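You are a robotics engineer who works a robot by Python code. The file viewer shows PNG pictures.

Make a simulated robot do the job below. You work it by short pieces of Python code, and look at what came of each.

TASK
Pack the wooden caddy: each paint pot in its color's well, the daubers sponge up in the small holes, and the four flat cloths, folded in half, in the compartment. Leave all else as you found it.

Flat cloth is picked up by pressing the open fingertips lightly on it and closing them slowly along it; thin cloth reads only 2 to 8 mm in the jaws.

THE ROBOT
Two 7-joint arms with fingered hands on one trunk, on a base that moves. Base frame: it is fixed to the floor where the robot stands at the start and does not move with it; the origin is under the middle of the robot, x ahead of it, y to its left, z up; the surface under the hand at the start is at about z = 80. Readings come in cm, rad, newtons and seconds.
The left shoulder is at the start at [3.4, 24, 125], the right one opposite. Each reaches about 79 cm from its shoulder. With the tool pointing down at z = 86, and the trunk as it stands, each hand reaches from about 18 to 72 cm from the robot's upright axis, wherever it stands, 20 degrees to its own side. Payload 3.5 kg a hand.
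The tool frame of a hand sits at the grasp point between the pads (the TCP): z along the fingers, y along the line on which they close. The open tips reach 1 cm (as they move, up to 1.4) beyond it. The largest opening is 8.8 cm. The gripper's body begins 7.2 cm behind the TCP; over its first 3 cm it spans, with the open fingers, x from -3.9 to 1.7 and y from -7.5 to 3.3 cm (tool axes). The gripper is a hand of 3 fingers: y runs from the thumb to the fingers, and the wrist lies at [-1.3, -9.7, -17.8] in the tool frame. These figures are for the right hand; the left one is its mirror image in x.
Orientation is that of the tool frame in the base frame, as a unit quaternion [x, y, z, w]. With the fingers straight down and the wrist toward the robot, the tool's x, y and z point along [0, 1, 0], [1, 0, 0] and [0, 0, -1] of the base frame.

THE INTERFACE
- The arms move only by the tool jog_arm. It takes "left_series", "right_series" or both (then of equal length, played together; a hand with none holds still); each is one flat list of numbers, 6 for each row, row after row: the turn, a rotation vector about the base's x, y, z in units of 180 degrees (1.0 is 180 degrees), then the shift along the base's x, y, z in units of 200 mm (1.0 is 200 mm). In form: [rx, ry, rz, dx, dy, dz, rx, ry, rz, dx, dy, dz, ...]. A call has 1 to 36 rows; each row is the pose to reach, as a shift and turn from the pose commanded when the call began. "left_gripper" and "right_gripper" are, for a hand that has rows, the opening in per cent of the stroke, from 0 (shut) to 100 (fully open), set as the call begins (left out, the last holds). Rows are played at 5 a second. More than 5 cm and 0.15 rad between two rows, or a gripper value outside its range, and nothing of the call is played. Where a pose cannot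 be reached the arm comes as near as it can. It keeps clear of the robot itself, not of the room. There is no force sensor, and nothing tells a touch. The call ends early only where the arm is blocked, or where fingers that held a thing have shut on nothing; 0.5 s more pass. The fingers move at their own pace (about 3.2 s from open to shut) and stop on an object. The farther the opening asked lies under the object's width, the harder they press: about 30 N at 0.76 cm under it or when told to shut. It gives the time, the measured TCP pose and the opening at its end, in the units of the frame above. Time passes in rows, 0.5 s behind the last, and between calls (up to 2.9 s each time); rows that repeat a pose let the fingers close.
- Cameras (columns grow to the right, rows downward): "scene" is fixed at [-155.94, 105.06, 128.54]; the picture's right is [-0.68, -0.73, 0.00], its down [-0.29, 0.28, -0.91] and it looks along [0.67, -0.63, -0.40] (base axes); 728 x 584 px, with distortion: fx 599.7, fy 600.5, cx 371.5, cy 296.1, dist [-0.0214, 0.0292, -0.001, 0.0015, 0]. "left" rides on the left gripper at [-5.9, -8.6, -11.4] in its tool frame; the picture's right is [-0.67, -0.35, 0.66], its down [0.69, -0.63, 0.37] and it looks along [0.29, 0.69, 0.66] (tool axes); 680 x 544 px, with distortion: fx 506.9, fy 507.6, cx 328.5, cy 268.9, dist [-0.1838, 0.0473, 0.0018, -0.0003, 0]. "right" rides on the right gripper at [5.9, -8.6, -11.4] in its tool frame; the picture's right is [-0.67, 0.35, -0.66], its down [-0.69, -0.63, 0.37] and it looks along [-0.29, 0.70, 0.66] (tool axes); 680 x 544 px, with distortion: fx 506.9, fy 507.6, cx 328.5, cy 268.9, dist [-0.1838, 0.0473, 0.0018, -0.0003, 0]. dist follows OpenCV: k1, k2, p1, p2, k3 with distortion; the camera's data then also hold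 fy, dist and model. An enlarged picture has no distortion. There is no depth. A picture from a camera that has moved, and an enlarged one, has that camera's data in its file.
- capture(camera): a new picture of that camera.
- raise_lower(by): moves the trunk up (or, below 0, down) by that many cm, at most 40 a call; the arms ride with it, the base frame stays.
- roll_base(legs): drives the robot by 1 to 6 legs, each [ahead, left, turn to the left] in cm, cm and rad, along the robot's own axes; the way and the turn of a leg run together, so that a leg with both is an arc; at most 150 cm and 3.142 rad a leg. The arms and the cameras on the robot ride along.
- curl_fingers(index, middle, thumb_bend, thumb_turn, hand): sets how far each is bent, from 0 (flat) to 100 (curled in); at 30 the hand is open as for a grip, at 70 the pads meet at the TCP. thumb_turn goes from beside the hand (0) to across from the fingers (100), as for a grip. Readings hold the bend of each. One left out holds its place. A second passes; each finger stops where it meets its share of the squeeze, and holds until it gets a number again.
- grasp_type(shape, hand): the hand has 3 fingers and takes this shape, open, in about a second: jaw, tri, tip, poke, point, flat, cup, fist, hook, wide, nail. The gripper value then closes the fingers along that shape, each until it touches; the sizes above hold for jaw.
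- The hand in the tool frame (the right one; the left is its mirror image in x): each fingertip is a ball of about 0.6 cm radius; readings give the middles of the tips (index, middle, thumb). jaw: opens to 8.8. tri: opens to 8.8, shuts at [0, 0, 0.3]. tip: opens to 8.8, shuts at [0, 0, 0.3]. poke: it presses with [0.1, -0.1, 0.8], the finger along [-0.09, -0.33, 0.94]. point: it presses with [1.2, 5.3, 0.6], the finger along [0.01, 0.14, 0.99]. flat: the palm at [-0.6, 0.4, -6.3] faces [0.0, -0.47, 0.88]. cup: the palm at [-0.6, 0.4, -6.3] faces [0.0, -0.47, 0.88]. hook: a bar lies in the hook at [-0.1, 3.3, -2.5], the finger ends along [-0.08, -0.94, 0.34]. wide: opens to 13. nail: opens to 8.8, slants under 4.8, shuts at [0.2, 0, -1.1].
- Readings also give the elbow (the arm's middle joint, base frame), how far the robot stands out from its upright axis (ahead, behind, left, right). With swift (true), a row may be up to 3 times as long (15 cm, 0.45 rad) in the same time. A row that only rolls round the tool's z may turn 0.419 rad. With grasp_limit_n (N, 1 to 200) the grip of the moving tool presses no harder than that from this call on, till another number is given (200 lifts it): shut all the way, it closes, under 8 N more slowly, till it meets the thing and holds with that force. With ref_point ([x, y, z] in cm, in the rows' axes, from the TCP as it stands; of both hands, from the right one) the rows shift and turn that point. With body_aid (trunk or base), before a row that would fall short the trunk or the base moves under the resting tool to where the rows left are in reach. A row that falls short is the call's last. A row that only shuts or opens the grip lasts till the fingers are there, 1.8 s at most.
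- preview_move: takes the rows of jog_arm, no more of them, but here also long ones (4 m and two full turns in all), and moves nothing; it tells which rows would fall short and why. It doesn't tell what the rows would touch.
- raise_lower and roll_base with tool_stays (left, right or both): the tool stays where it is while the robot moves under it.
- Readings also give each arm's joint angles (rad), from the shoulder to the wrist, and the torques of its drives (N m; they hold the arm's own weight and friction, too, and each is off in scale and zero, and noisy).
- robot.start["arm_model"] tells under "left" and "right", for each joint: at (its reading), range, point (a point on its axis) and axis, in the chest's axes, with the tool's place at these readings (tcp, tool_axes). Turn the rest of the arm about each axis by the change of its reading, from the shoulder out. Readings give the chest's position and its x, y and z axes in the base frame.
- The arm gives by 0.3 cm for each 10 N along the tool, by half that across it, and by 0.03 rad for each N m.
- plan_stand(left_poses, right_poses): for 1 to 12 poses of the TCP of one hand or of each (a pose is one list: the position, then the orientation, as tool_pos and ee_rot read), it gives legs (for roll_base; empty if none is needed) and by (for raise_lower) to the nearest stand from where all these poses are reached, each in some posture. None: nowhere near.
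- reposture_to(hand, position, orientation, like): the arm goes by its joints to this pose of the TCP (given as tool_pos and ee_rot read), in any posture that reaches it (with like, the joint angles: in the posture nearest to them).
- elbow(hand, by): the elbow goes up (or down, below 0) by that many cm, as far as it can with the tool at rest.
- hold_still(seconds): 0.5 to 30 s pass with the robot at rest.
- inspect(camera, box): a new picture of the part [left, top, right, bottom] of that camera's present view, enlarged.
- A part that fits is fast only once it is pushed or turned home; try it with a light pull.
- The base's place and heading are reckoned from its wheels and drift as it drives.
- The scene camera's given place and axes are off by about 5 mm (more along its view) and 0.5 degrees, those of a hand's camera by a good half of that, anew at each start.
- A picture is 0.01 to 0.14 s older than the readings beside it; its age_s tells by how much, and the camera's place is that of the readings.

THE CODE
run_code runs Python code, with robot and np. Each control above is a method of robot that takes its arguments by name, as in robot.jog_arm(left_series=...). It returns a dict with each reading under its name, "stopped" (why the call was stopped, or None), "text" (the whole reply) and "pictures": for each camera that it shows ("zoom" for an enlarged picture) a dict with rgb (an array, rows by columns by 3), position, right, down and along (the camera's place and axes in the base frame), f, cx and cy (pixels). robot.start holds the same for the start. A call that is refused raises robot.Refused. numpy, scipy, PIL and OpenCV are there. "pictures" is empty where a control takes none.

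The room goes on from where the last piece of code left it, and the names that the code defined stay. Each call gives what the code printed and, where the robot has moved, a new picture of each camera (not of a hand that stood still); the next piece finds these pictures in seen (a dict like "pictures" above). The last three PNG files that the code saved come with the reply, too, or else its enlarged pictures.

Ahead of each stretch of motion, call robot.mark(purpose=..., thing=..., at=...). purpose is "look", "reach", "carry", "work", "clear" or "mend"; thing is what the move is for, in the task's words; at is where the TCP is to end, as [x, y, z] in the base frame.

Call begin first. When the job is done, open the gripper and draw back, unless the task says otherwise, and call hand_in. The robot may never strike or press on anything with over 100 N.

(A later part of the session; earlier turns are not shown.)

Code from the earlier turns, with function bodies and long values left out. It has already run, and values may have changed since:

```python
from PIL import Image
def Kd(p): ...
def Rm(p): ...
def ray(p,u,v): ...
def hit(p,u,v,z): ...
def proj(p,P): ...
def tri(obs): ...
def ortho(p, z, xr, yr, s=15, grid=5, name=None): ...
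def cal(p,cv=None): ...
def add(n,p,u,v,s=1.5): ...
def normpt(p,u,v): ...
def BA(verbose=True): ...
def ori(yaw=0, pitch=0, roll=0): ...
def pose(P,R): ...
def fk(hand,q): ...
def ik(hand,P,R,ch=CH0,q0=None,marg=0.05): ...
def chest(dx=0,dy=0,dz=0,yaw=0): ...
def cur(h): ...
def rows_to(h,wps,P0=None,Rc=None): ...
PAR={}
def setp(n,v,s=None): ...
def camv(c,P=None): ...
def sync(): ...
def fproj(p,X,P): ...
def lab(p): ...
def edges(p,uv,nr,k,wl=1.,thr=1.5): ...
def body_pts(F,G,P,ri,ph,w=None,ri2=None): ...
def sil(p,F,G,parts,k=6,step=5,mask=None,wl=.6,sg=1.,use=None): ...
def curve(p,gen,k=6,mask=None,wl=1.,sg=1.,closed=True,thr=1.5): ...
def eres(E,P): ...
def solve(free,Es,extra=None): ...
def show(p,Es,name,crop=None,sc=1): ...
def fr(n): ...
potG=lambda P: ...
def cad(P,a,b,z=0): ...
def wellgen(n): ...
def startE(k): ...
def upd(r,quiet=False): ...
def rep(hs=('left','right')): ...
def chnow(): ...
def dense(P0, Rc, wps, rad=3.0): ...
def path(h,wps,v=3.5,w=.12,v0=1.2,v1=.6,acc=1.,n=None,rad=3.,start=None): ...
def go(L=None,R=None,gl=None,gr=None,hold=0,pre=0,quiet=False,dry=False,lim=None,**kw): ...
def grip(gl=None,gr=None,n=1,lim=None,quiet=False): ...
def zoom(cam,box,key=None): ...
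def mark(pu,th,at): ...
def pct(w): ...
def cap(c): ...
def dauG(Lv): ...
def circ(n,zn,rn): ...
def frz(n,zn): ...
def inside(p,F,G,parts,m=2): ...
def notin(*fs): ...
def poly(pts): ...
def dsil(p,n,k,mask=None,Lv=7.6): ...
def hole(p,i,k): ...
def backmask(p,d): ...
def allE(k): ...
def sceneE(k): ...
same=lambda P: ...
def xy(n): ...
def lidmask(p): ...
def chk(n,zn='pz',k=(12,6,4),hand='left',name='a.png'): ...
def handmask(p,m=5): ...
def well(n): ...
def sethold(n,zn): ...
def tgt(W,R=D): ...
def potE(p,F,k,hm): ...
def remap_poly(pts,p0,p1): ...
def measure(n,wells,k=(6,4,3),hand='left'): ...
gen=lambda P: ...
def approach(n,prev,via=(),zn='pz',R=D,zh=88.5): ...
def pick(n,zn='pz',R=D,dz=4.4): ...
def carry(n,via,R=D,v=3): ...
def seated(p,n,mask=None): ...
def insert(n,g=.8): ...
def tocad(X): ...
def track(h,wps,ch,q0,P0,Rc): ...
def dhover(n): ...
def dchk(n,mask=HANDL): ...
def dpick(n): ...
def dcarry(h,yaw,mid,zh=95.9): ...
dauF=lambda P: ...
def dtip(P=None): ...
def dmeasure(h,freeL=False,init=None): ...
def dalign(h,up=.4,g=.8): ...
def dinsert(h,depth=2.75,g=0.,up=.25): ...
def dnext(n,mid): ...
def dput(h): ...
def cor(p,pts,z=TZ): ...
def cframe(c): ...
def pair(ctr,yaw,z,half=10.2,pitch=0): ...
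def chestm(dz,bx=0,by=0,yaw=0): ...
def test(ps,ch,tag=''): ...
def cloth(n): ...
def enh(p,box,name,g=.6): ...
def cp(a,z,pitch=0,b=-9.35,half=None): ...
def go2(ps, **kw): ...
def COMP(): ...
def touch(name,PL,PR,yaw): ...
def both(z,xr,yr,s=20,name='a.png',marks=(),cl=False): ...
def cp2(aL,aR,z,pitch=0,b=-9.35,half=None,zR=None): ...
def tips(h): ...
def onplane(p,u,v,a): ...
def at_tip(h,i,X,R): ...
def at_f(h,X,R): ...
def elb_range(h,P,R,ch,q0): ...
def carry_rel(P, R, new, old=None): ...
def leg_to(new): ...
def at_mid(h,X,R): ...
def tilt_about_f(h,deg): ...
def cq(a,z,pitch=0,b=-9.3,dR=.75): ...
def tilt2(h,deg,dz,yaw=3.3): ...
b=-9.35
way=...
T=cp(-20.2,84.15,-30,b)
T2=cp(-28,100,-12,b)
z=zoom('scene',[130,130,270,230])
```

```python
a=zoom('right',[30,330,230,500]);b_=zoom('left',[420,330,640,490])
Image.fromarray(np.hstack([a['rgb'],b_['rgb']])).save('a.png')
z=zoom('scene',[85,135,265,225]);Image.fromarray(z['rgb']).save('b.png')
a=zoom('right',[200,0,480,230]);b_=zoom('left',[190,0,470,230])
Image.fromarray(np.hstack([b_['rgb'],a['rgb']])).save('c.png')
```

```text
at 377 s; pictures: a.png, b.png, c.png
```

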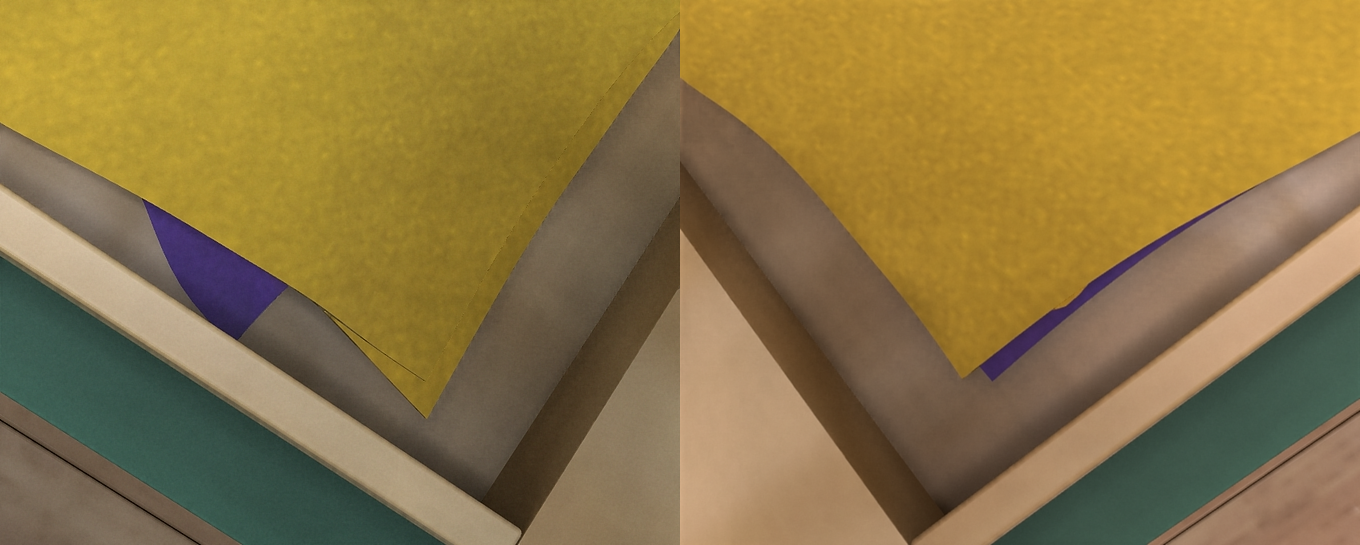

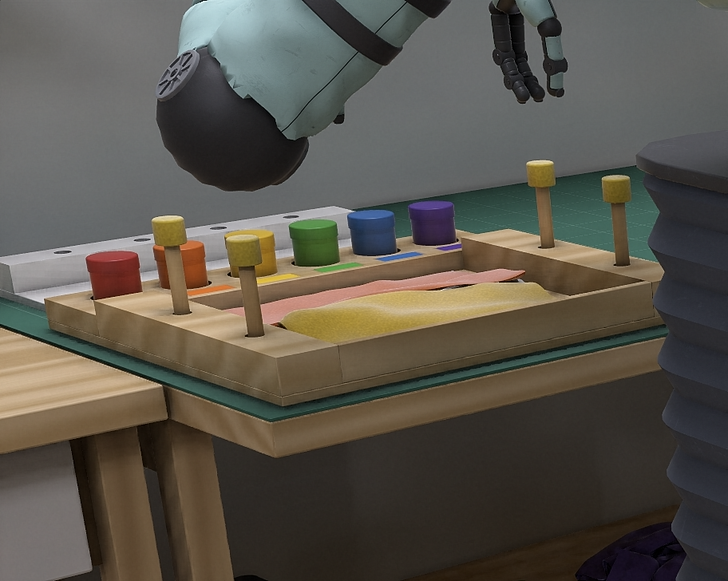

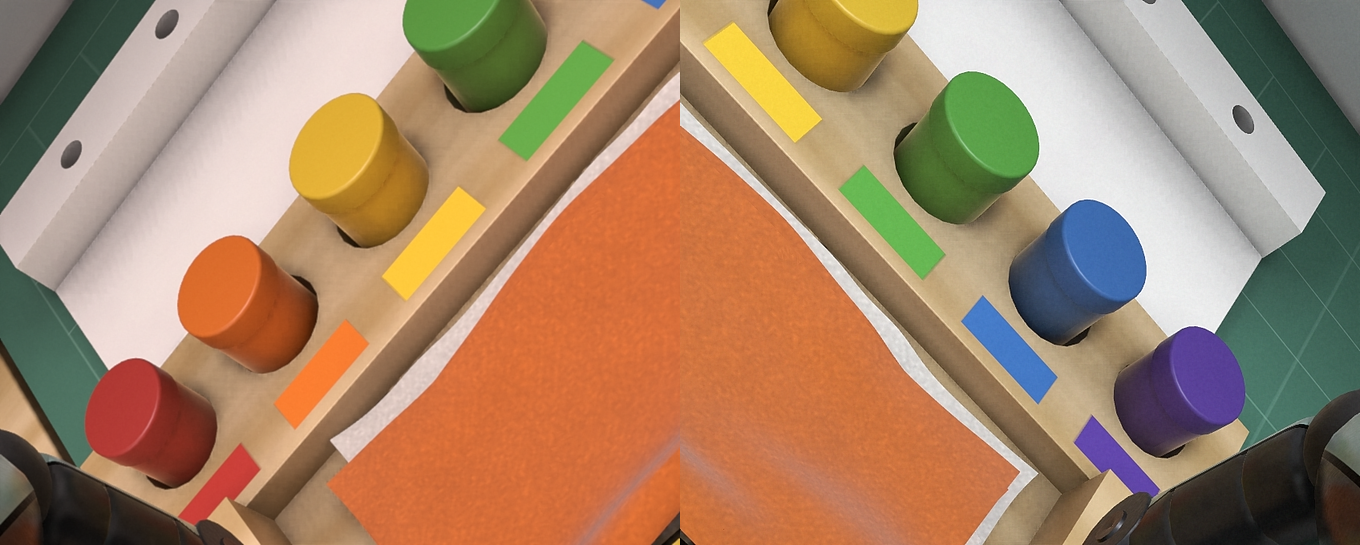

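```python
(PL,RL),(PR,RR)=cur('left'),cur('right')
mark('clear','caddy',PL+[-15,0,3])
go(L=[(PL+[0,0,3],ori(4,-8))],R=[(PR+[0,0,3],ori(4,-8))],gl=100,gr=100,n=6,quiet=True)
upd(robot.roll_base(legs=[[-15,0,0]]))
cap('left');cap('right');cap('scene')
z=zoom('scene',[75,130,275,230]);Image.fromarray(z['rgb']).save('c.png')
```

```text
left [  8.24  21.69 103.15] ypr [ 4.5 -7.9 -0.1] w 8.62 elbow [-15.3, 39.4, 105.8] q [ 0.39  0.78 -0.16  2.34  1.63 -2.44  1.72]
right [  9.72   2.16 103.16] ypr [ 4.4 -8.  -0.1] w 8.12 elbow [4.1, -28.2, 118.5] q [ 1.32  0.33 -1.16  1.84  1.57 -2.16  2.31]
t 381.0 chest [-31.42, -4.74, 125.02] [0.9989, 0.0128, -0.046] base [-29.9, -4.99, 0.006] [-32.5, 12.9]
at 382 s; pictures: scene, right, left, c.png
```

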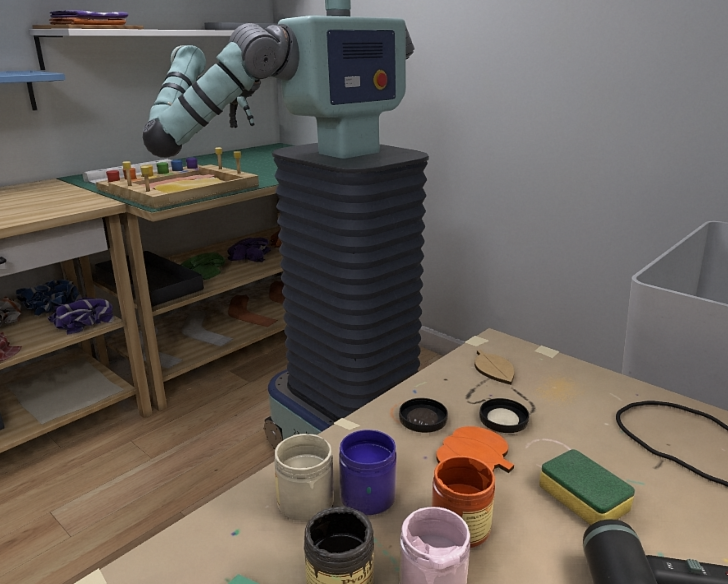

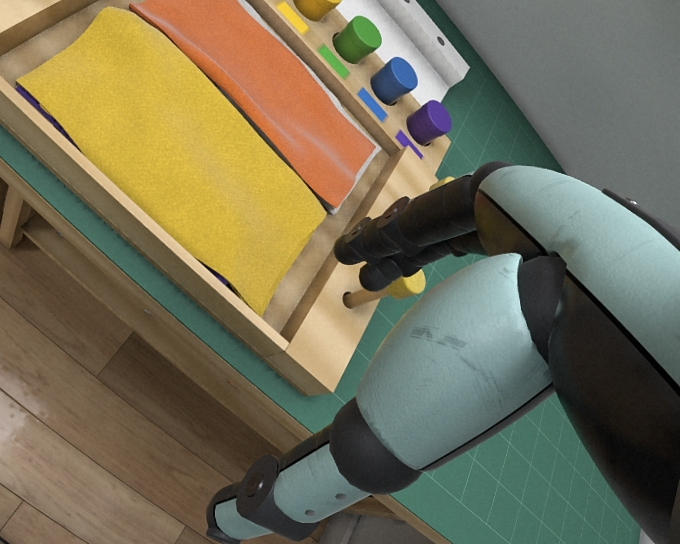

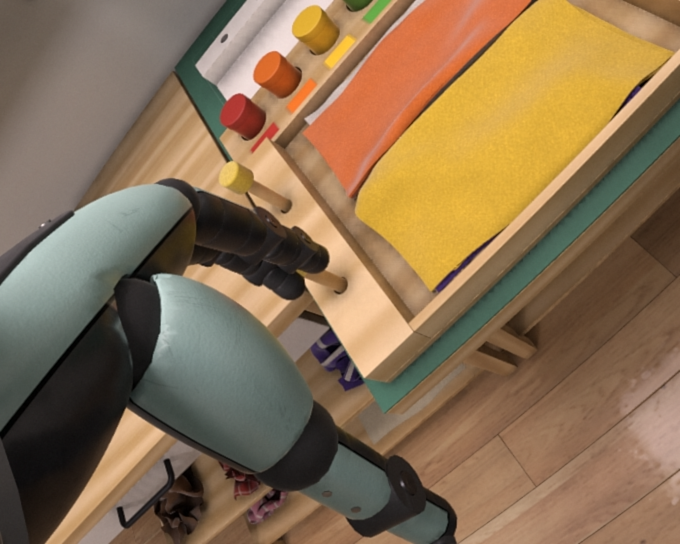

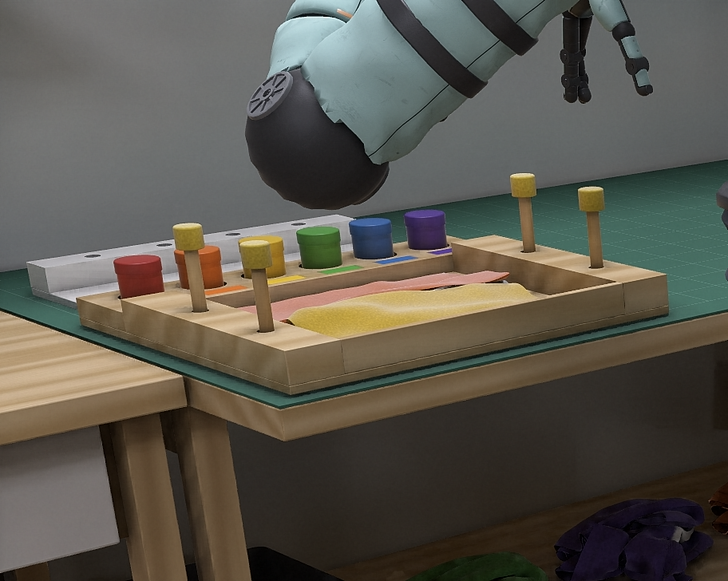

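Request:
hand_in()

```text
Handed in.
```

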